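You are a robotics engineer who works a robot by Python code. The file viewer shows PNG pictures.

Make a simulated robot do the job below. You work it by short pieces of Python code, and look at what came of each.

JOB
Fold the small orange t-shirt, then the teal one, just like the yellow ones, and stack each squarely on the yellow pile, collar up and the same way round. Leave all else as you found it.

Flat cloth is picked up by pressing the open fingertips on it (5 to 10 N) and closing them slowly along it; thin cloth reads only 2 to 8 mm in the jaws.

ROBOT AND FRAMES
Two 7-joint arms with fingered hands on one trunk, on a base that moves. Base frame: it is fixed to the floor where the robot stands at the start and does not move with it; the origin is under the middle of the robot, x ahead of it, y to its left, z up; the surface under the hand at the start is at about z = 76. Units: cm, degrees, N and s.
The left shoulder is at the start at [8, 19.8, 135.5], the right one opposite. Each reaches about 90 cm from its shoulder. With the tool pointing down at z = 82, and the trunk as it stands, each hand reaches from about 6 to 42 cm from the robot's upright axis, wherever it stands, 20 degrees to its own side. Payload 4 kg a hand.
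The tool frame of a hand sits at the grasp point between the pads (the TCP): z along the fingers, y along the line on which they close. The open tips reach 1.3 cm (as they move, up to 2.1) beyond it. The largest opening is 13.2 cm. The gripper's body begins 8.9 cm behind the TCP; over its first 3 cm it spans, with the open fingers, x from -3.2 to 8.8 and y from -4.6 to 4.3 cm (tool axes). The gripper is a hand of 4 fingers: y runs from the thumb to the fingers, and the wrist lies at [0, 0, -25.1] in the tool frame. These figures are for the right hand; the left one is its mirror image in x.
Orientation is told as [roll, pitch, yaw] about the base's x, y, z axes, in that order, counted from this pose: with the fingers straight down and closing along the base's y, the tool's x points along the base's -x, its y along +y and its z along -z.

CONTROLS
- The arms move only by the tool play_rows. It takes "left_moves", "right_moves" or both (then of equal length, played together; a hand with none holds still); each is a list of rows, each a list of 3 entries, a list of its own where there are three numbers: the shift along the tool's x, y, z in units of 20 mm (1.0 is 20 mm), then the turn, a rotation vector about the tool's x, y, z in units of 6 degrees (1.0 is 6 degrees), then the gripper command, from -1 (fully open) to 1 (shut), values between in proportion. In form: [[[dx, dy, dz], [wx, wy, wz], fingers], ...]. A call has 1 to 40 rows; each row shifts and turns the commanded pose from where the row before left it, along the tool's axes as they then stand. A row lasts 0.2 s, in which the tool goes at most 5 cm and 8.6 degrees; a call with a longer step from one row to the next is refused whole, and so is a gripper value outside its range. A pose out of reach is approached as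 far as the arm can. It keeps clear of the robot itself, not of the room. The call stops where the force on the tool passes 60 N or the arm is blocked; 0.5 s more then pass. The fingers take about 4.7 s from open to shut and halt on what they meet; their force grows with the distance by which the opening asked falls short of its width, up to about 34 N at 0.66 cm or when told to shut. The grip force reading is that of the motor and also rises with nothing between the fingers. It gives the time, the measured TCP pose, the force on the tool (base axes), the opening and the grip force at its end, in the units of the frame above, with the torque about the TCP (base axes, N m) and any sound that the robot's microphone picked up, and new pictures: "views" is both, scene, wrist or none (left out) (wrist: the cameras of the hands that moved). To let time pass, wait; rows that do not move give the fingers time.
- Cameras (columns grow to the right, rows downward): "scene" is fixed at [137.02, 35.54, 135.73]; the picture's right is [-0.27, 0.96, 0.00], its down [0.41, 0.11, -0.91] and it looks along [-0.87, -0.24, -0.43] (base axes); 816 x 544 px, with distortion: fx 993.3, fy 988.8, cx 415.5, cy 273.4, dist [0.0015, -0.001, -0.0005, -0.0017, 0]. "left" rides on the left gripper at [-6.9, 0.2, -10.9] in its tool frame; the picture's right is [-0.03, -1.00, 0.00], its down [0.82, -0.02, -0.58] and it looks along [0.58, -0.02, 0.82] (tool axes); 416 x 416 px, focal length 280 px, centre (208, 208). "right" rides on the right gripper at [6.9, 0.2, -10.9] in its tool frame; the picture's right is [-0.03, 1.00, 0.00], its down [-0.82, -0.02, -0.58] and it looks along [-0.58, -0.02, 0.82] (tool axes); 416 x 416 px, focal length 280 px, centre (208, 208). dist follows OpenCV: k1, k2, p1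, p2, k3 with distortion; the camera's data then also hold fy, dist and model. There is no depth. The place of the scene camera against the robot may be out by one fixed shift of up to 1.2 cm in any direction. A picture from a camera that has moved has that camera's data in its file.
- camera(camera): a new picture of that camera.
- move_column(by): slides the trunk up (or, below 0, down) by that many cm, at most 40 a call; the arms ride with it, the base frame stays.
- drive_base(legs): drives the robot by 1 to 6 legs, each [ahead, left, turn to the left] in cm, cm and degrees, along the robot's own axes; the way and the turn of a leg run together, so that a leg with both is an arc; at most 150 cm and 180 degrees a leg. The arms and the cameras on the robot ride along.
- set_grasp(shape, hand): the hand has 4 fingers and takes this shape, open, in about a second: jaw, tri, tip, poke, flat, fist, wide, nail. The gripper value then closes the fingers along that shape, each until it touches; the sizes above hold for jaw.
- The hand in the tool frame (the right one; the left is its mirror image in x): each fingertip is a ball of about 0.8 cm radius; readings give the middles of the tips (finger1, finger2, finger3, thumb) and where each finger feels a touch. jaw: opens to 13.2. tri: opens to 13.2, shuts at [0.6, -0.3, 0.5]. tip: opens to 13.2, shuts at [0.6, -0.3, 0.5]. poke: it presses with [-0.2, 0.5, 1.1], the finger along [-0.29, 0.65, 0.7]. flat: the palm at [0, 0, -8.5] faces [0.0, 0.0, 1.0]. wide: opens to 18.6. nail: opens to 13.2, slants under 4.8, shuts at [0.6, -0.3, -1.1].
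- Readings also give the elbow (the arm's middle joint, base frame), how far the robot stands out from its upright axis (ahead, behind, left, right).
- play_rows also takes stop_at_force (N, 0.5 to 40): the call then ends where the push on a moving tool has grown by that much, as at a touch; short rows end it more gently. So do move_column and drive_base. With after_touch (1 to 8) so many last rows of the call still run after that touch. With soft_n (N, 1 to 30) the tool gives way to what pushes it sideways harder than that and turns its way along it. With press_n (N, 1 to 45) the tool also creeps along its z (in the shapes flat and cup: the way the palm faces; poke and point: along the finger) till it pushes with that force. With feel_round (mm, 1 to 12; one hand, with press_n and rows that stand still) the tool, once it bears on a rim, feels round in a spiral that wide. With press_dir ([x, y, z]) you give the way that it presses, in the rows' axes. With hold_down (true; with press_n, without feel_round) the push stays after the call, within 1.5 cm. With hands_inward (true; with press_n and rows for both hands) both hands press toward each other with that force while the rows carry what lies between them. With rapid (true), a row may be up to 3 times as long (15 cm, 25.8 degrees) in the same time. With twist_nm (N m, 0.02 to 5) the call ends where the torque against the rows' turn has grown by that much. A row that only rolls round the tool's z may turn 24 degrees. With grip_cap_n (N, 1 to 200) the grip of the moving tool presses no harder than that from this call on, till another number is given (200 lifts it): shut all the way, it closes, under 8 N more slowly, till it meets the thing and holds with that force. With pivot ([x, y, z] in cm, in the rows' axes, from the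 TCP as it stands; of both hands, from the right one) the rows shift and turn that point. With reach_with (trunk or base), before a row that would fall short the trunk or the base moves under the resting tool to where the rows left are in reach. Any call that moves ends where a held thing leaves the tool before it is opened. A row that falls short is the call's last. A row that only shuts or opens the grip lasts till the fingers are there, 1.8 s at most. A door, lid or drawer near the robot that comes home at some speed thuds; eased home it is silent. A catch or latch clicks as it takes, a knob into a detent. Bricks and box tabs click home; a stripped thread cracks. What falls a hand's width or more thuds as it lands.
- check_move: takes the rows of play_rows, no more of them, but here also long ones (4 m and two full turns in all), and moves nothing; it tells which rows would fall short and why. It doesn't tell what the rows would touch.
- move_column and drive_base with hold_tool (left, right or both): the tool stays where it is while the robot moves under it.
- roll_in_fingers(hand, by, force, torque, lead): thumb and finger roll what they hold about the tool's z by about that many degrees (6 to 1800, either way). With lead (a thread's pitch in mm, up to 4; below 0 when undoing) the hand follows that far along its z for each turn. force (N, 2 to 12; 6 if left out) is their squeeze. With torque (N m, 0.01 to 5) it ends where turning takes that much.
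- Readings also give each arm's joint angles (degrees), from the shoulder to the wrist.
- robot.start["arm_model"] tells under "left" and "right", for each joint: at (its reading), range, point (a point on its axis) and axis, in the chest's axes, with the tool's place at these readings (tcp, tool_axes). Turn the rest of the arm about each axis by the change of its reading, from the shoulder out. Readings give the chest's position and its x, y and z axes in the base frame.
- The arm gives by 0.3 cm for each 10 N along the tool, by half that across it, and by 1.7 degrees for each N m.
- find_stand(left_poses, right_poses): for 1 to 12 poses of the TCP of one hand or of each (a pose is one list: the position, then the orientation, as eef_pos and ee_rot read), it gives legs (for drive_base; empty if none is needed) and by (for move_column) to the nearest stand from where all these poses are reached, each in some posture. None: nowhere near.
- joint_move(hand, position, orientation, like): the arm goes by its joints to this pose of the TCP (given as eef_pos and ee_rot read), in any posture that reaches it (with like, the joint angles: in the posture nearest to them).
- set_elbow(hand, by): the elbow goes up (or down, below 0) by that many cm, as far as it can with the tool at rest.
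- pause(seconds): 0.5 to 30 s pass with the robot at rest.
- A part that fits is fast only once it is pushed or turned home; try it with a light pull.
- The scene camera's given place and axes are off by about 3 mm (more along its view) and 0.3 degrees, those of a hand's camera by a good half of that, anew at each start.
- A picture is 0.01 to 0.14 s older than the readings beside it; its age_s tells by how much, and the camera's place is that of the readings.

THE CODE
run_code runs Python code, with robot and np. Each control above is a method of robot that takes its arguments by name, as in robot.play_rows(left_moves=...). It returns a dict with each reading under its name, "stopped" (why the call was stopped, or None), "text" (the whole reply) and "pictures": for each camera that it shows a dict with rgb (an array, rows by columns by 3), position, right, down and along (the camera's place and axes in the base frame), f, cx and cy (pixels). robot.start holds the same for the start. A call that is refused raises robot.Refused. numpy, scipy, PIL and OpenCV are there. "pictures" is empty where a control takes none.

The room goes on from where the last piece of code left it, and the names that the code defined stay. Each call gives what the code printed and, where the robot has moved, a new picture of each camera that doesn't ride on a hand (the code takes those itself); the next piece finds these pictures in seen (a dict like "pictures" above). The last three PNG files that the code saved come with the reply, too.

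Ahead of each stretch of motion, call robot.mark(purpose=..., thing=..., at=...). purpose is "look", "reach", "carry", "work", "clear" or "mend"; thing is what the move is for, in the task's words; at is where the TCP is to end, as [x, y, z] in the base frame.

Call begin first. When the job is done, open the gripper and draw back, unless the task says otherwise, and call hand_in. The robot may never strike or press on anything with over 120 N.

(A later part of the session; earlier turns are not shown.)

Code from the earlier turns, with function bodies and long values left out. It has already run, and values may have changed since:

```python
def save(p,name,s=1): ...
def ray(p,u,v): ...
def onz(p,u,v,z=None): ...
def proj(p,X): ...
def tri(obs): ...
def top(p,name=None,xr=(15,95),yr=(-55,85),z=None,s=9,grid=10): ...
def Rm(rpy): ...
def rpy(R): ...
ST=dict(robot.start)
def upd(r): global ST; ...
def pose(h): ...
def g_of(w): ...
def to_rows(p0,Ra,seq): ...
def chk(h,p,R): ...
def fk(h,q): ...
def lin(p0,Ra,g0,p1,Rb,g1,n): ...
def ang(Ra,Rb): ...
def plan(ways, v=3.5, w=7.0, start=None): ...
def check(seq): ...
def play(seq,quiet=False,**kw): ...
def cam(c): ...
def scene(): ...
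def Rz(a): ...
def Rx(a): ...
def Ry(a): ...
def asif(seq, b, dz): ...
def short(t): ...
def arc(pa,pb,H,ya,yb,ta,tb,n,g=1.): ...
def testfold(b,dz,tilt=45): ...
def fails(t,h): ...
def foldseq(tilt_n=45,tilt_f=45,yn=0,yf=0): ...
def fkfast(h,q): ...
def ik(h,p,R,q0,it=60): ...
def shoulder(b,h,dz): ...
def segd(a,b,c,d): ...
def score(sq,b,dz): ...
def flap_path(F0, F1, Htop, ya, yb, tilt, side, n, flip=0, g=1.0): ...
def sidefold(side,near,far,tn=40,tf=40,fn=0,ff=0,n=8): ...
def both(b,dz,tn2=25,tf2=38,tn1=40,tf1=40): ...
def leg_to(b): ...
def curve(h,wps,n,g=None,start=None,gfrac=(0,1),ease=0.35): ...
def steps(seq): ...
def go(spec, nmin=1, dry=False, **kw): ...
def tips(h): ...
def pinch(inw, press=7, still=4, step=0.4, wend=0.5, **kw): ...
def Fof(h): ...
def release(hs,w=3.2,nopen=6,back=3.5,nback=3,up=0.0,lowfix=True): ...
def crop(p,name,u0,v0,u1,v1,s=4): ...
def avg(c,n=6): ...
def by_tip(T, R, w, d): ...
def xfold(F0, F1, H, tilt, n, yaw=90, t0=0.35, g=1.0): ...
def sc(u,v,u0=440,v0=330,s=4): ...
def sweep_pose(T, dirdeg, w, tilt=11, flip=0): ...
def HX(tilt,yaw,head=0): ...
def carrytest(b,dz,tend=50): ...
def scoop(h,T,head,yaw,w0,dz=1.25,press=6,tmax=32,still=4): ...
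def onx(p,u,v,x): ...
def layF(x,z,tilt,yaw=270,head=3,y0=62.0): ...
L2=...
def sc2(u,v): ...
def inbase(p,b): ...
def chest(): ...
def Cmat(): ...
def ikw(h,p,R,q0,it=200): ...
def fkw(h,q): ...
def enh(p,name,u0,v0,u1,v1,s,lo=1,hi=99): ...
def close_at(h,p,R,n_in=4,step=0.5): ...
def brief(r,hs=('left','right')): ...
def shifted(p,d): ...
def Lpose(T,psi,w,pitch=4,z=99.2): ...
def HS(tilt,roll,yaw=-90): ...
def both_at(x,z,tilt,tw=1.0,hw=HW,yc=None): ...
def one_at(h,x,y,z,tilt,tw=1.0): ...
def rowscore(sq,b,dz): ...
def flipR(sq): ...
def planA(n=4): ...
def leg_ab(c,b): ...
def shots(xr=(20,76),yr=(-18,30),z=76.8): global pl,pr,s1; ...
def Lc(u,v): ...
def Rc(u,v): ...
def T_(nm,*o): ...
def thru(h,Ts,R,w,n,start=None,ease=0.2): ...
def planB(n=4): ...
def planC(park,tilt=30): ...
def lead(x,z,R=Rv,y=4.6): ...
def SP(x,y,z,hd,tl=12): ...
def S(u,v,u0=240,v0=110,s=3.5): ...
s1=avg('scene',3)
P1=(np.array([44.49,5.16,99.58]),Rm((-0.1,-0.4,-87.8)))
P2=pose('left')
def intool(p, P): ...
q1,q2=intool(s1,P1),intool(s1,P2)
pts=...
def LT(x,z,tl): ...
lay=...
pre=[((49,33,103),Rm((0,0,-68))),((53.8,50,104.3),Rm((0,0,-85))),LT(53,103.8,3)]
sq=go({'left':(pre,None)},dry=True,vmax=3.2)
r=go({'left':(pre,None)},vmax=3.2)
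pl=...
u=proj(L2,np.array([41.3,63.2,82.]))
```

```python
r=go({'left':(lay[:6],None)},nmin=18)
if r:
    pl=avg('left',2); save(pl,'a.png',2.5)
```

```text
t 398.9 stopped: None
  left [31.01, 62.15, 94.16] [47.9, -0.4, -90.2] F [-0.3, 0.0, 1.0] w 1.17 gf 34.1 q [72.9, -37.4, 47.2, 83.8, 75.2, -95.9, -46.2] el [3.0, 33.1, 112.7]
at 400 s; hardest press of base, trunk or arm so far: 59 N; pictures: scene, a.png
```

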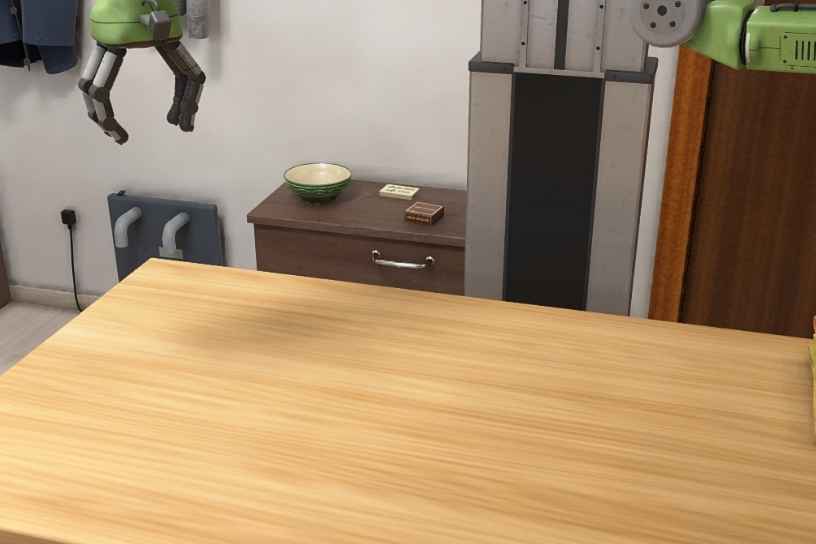

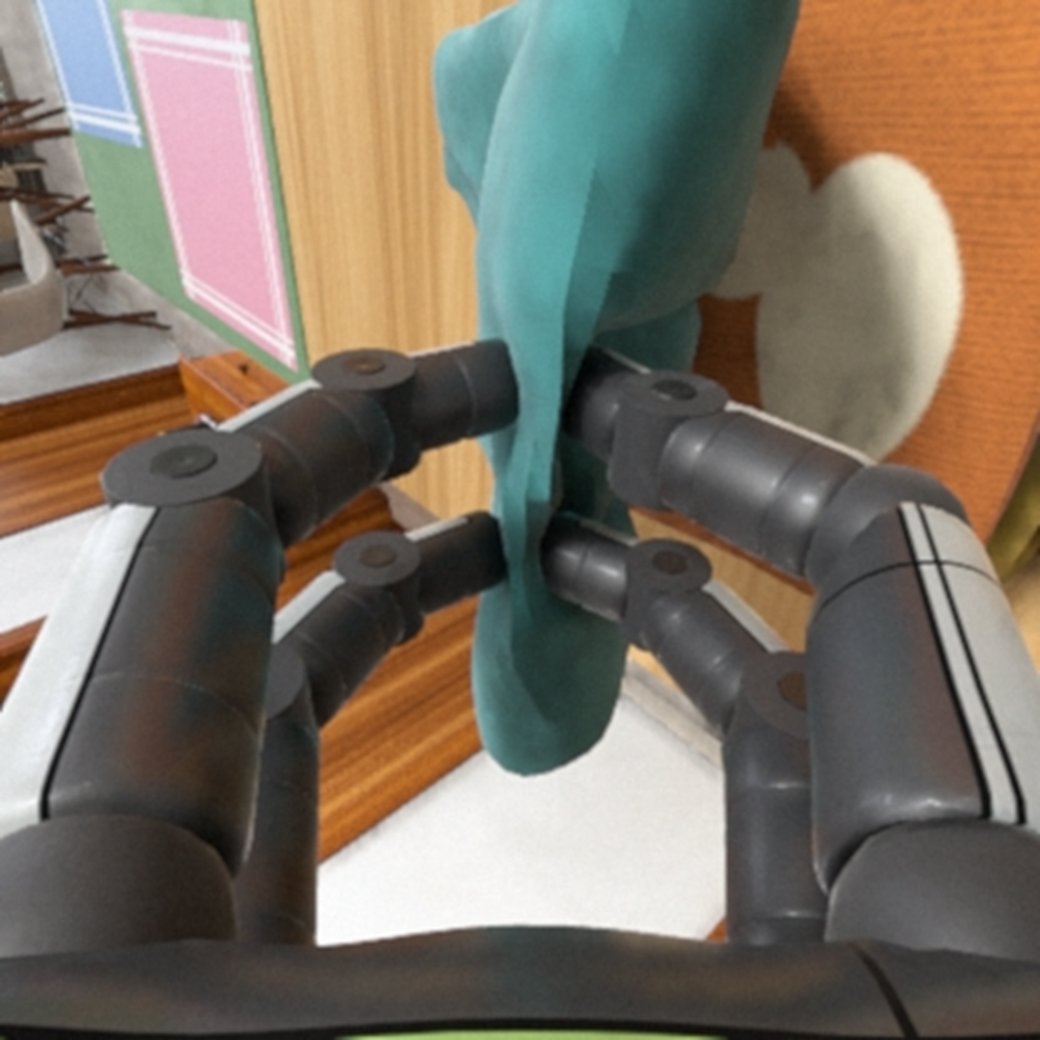

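```python
print('shoulder',onz(pl,440/2.5,45/2.5,83.5).round(1),'collar',onz(pl,450/2.5,185/2.5,84).round(1))
r=go({'left':(lay[6:],None)},nmin=8)
if r:
    pl=avg('left',2); save(pl,'a.png',2.5); print(tips('left').round(1))
```

```text
shoulder [47.2 55.8 83.5] collar [46.1 60.2 84. ]
t 401.6 stopped: None
  left [26.69, 62.29, 85.72] [49.9, 0.1, -90.0] F [-1.0, -0.5, 1.7] w 1.17 gf 33.5 q [83.3, -31.0, 36.9, 72.0, 78.5, -91.6, -67.7] el [3.7, 33.4, 111.9]
[[27.2 60.4 86. ]
 [27.4 64.1 86.2]
 [26.3 64.1 84.9]
 [26.4 60.5 84.9]]
at 403 s; hardest press of base, trunk or arm so far: 59 N; pictures: scene, a.png
```

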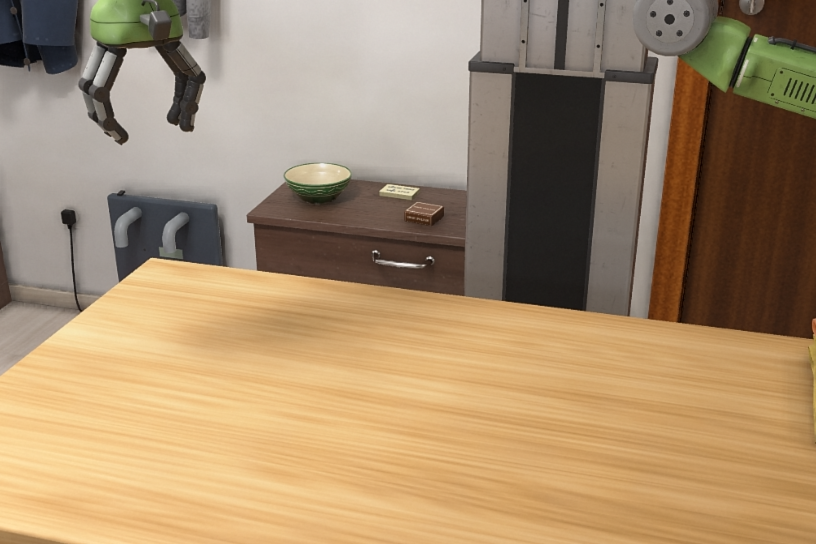

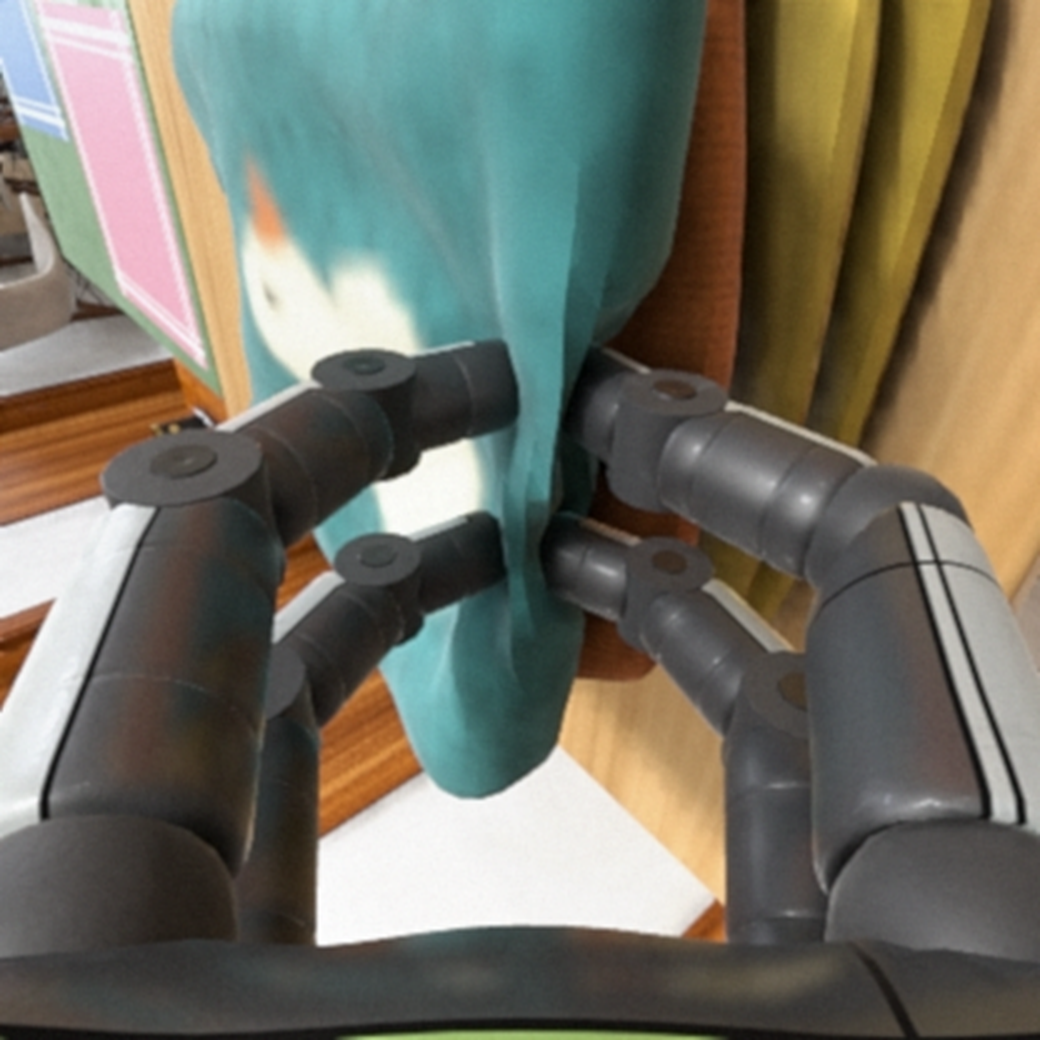

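```python
robot.mark(purpose='clear',thing='folded teal t-shirt',at=[33,47,101])
p,R=pose('left'); yv=R[:,1]*np.sign(R[2,1]); s=[]
for i in range(1,8):
    wi=0.9+3.5*i/7; s.append((p+yv*(wi-0.9)/2*0.9+[0,0,-0.04*i],R,g_of(wi)))
s.append(s[-1])
s+=lin(*s[-1],s[-1][0]+[-4.4,0,-0.3],R,s[-1][2],5)
s+=curve('left',[((22.8,61.5,92),HX(44,270,0)),((27,56,98.5),HX(26,270,0)),((34,48,101),HX(4,270,0))],17,g=-1.,start=s[-1],ease=0.2)
sq={'left':s}; t=check(sq); print(steps(sq),short(t))
# the arm's third joint along the way, in the robot's frame
q=np.array(ST['left_joint angles'],float); out=[]
for pp,RR,_ in s[12::2]:
    res=ikw('left',pp,RR,q); q=np.array(res[0] if isinstance(res,tuple) else res,float); a=np.radians(q[0]); k=16.8*np.sin(np.radians(q[1]))
    out.append((round(q[0]),round(q[1]),round(8+k*np.cos(a),1),round(19.8+k*np.sin(a),1)))
print(out)
```

```text
{'left': (np.float64(1.92), np.float64(3.29), 30)} every row is in reach
[(91, -32, np.float64(8.1), np.float64(10.8)), (90, -37, np.float64(7.9), np.float64(9.7)), (87, -42, np.float64(7.5), np.float64(8.6)), (80, -47, np.float64(5.8), np.float64(7.6)), (68, -52, np.float64(3.1), np.float64(7.5)), (56, -54, np.float64(0.3), np.float64(8.6)), (44, -54, np.float64(-1.8), np.float64(10.4)), (34, -52, np.float64(-3.1), np.float64(12.4)), (26, -49, np.float64(-3.5), np.float64(14.3))]
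at 404 s; hardest press of base, trunk or arm so far: 59 N; pictures: scene
```

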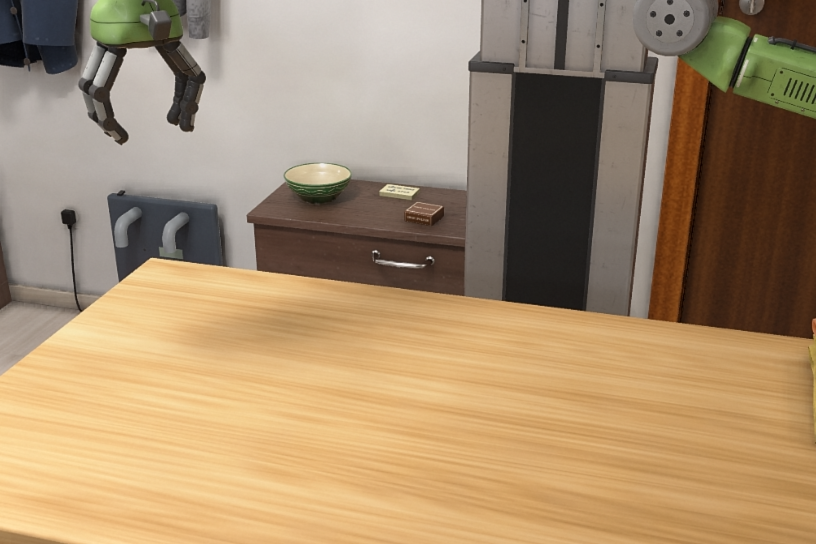

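```python
def j3(seq):
    q=np.array(ST['left_joint angles'],float); out=[]
    for pp,RR,_ in seq:
        res=ikw('left',pp,RR,q); q=np.array(res[0] if isinstance(res,tuple) else res,float); a=np.radians(q[0]); k=16.8*np.sin(np.radians(q[1]))
        out.append((round(q[0]),round(q[1]),round(float(8+k*np.cos(a)),1),round(float(19.8+k*np.sin(a)),1)))
    return out
s0=s[:13]
for wps in ([((23.5,62.5,91),HX(40,270,0)),((30,63,95.5),HX(20,270,0)),((38,61,99),HX(0,270,0))],
            [((23.5,62.5,91),HX(38,270,0)),((29,63,96),HX(12,270,0)),((37,62,100),Rx(-12)@HX(-6,270,0))]):
    s=s0+curve('left',wps,17,g=-1.,start=s0[-1],ease=0.2)
    print(steps({'left':s}),short(check({'left':s}))); print(j3(s[12::2]))
```

```text
{'left': (np.float64(1.51), np.float64(3.27), 30)} every row is in reach
[(91, -32, 8.1, 10.8), (87, -37, 7.5, 9.8), (83, -39, 6.6, 9.2), (75, -40, 5.3, 9.3), (66, -38, 3.8, 10.3), (57, -34, 2.9, 11.8), (50, -30, 2.6, 13.4), (44, -24, 3.0, 15.0), (38, -18, 3.9, 16.6)]
{'left': (np.float64(1.46), np.float64(3.9), 30)} every row is in reach
[(91, -32, 8.1, 10.8), (86, -37, 7.4, 9.8), (81, -40, 6.4, 9.2), (74, -40, 5.0, 9.4), (65, -38, 3.6, 10.4), (56, -34, 2.7, 11.9), (50, -28, 3.0, 13.8), (46, -19, 4.2, 15.9), (43, -8, 6.2, 18.1)]
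at 409 s; hardest press of base, trunk or arm so far: 59 N; pictures: scene
```

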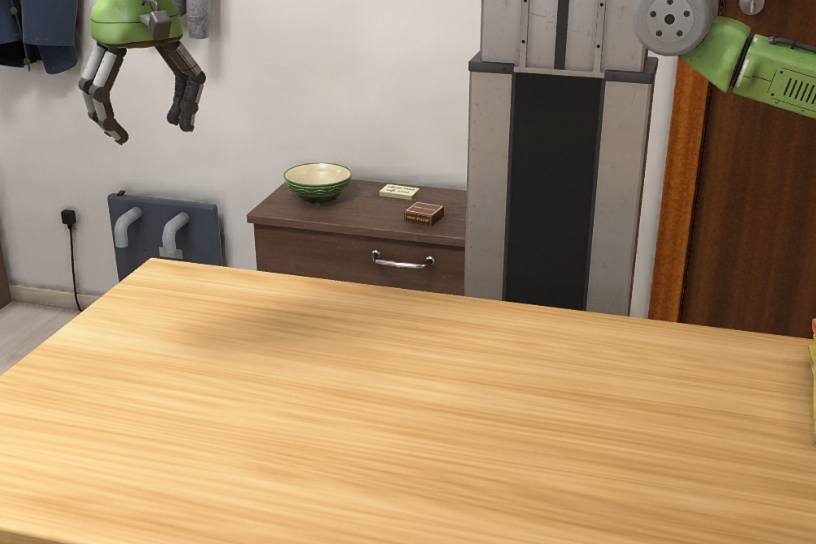

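```python
s=s0+curve('left',[((23.3,63.3,91),HX(36,270,0)),((29,64.5,97),Rx(-6)@HX(12,270,0)),((36.5,62.5,102),Rx(-18)@HX(0,270,0))],17,g=-1.,start=s0[-1],ease=0.2)
sq={'left':s}; t=check(sq); jj=j3(s[12::2]); print(steps(sq),short(t),jj)
if 'every row' in t and min(j[2] for j in jj)>2.6:
    robot.mark(purpose='clear',thing='folded teal t-shirt',at=[36.5,62.5,102])
    r=play(sq)
    L3=avg('left',4); save(L3,'a.png',2.5); top(L3,'b.png',xr=(18,55),yr=(45,80),z=85,s=26,grid=5)
    s1=avg('scene',6); crop(s1,'c.png',756,270,816,460,5)
```

```text
{'left': (np.float64(1.77), np.float64(3.64), 30)} every row is in reach [(91, -32, 8.1, 10.8), (87, -35, 7.5, 10.1), (83, -38, 6.7, 9.6), (77, -38, 5.7, 9.8), (70, -35, 4.7, 10.6), (63, -31, 4.0, 12.1), (57, -25, 4.1, 13.8), (52, -18, 4.9, 15.8), (48, -9, 6.3, 17.9)]
t 418.3 stopped: None
  left [36.52, 62.59, 101.99] [0.1, -17.7, -90.0] F [-0.9, 0.2, -0.9] w 13.2 gf 0.0 q [46.7, -4.9, 76.5, 29.0, 73.9, -148.4, 18.2] el [15.0, 48.0, 124.0]
at 418 s; hardest press of base, trunk or arm so far: 59 N; pictures: scene, a.png, b.png, c.png
```

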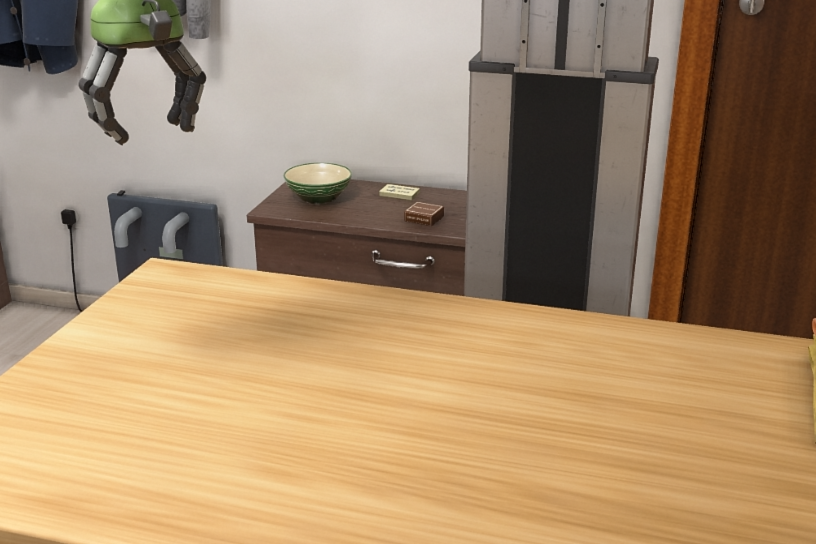

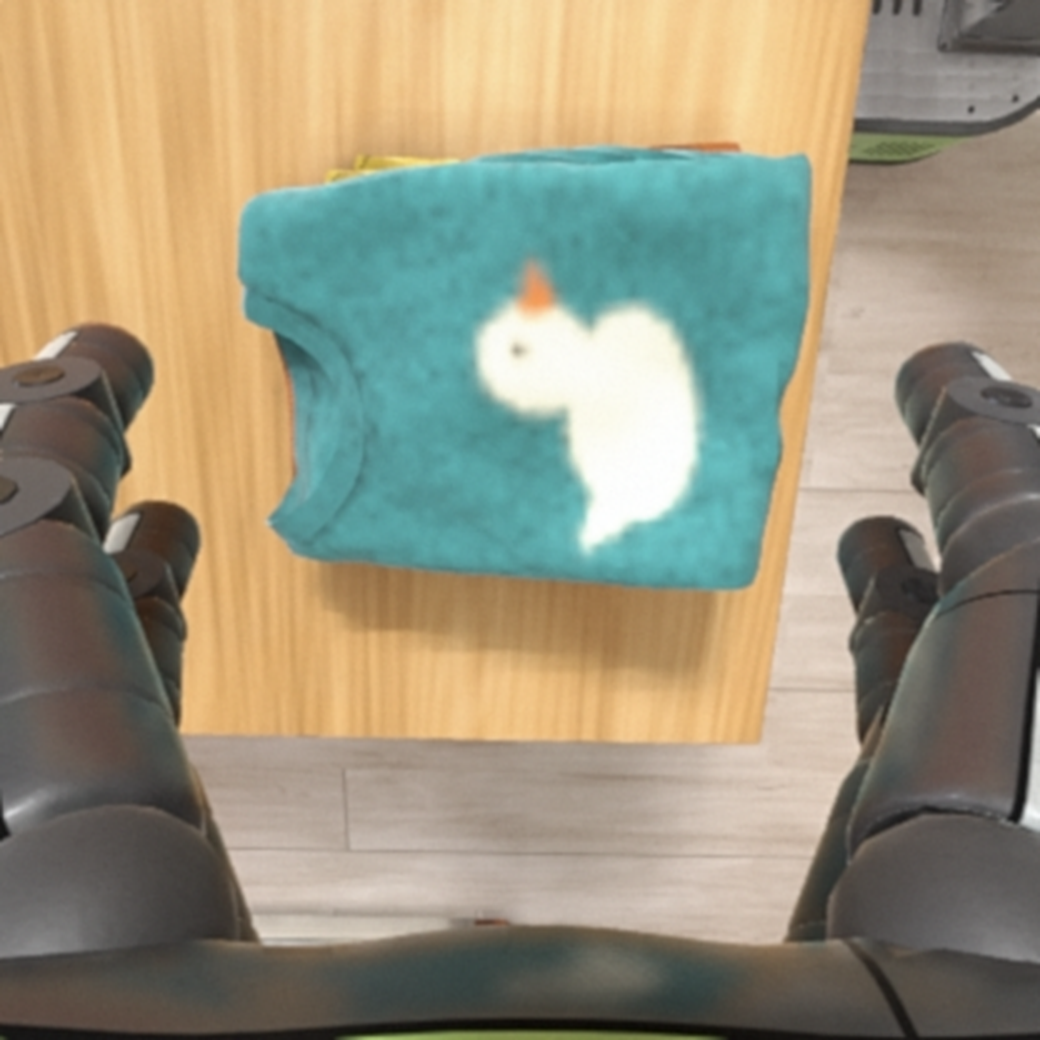

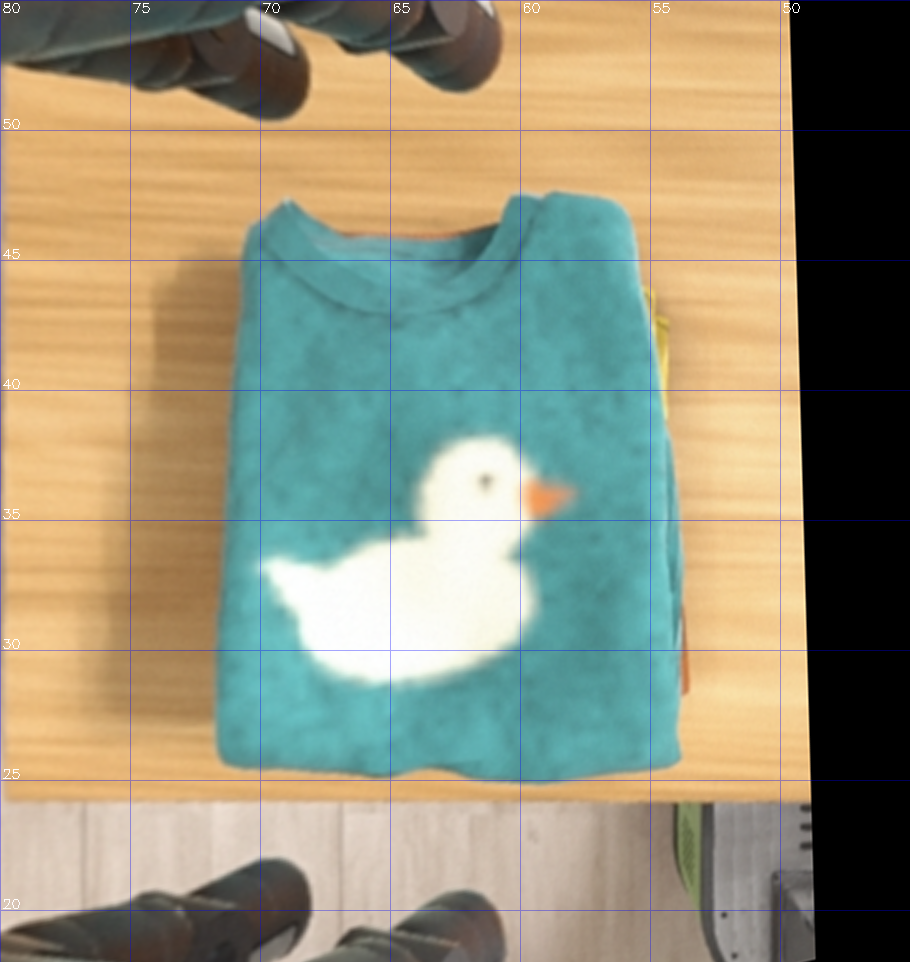

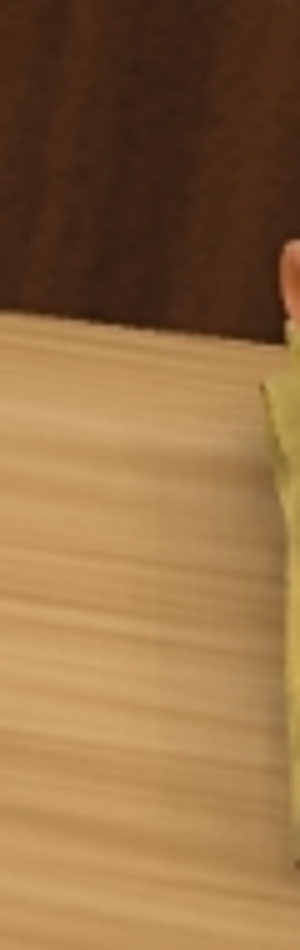

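```python
T_('eye',(pl,270/2.5,297/2.5),(L3,519/2.5,349/2.5)); T_('beak',(pl,248/2.5,158/2.5),(L3,533/2.5,258/2.5))
spec={'left':([((44,52,101.5),Rx(-4)@HX(0,270,0)),((47,38,99),Rx(10)@HX(0,270,8))],-1.),'right':([(None,None)],-1.)}
sq=go(spec,dry=True); jj=j3(sq['left'][::2]); print(jj)
if all(j[2]>2.6 or j[3]>17.5 for j in jj):
    robot.mark(purpose='clear',thing='folded teal t-shirt',at=[47,38,99])
    r=go(spec)
    if r:
        L4=avg('left',5); save(L4,'a.png',2.5)
        T_('eye',(L3,519/2.5,349/2.5),(pl,270/2.5,297/2.5))
```

```text
eye [36.4 61.3 85.9] [0.01 0.01]
beak [36.  57.9 86. ] [0.06 0.06]
rows 13 every row is in reach
left fingertips at the last pose, as now bent (base frame): [[54.6, 37.3, 98.6], [54.1, 40.8, 99.1], [39.4, 38.8, 98.7], [40.0, 35.1, 98.1]]
right fingertips at the last pose, as now bent (base frame): [[43.8, -24.0, 102.4], [41.5, -26.8, 102.3], [35.7, -21.9, 102.3], [38.0, -19.1, 102.3]]
[(44, -6, 6.8, 18.6), (37, -9, 6.0, 18.3), (29, -11, 5.1, 18.2), (20, -14, 4.1, 18.4), (11, -16, 3.6, 19.0), (3, -15, 3.6, 19.6), (-4, -14, 3.9, 20.1)]
t 421.3 stopped: None
  left [47.02, 37.88, 99.1] [1.7, 9.6, -81.7] F [0.1, 1.0, 0.0] w 13.2 gf 0.0 q [-3.6, -15.4, 76.5, 40.4, 35.2, -127.0, 55.4] el [16.1, 35.9, 121.4]
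  right [39.78, -22.98, 102.88] [-0.3, -0.1, -130.1] F [0.0, 1.1, 2.4] w 13.17 gf 0.0 q [28.9, -17.9, 77.9, 49.7, 55.3, -141.9, 66.1] el [13.6, -8.3, 121.3]
eye [36.4 61.3 85.9] [0.01 0.01]
at 421 s; hardest press of base, trunk or arm so far: 59 N; pictures: scene, a.png
```

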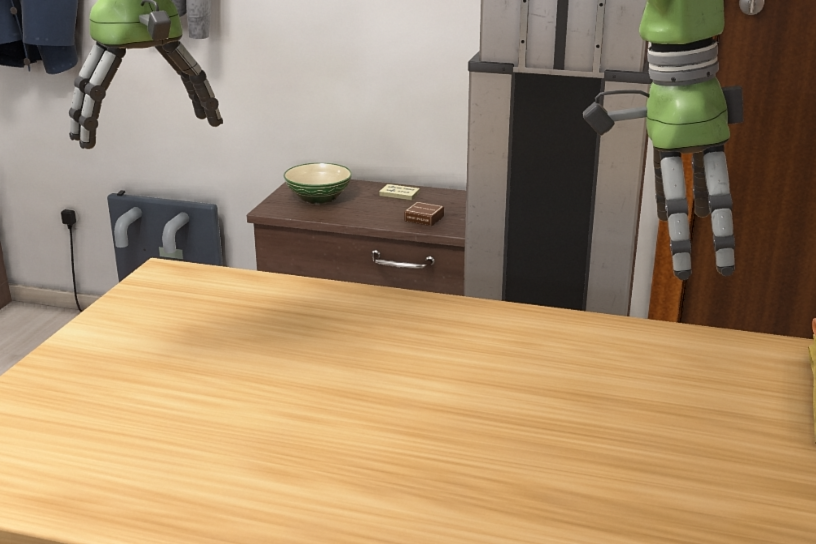

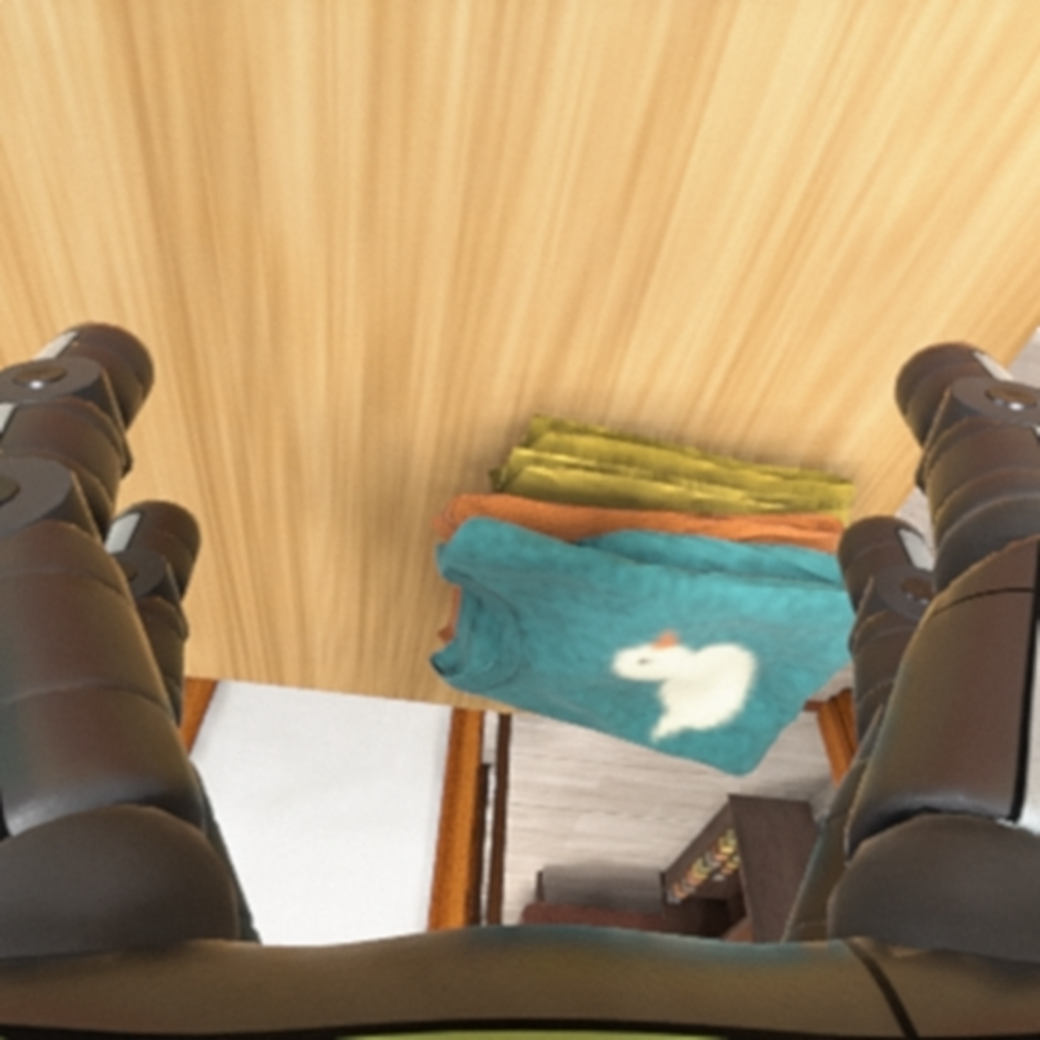

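```python
def A3(u,v): return (L3,u/2.5,v/2.5)
def A4(u,v): return (L4,u/2.5,v/2.5)
T_('eye',A3(519,349),A4(644,661)); T_('tail',A3(584,549),A4(653,739)); T_('near L',A3(750,585),A4(744,773)); T_('sh R',A3(248,201),A4(470,519)); T_('collar L',A3(269,521),A4(431,659)); T_('collar R',A3(245,313),A4(438,566)); T_('yellow corner',A3(358,155),A4(511,449))
crop(L4,'a.png',160,150,360,320,5.5)
top(L3,'b.png',xr=(18,55),yr=(48,80),z=85.6,s=26,grid=5)
```

```text
eye [36.4 61.2 86.1] [0. 0.]
tail [33.4 69.5 86.3] [0.02 0.02]
near L [26.7 70.6 87.3] [0.23 0.23]
sh R [47.5 55.7 82.6] [0.3 0.3]
collar L [48.3 69.9 82. ] [0.02 0.02]
collar R [48.6 60.3 82. ] [0.02 0.02]
yellow corner [44.8 53.4 78.5] [0.78 0.78]
at 421 s; hardest press of base, trunk or arm so far: 59 N; pictures: a.png, b.png
```

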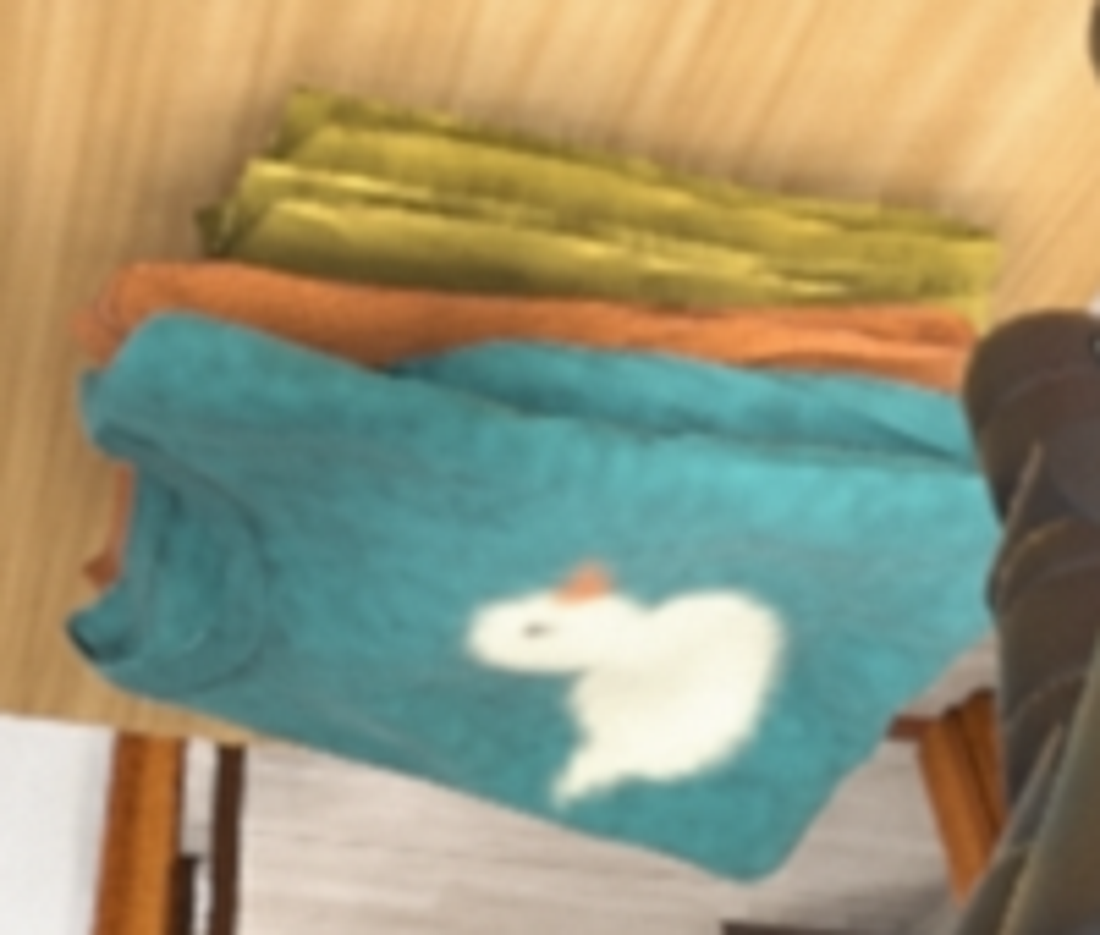

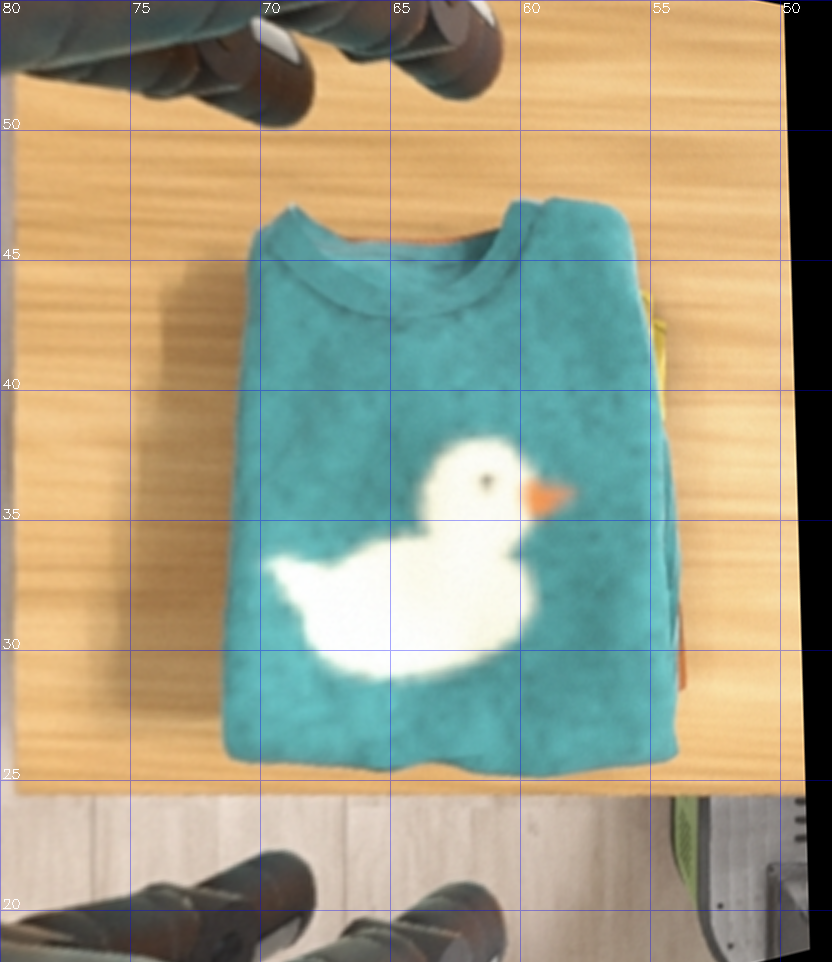

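Request:
hand_in()

```text
Handed in.
```

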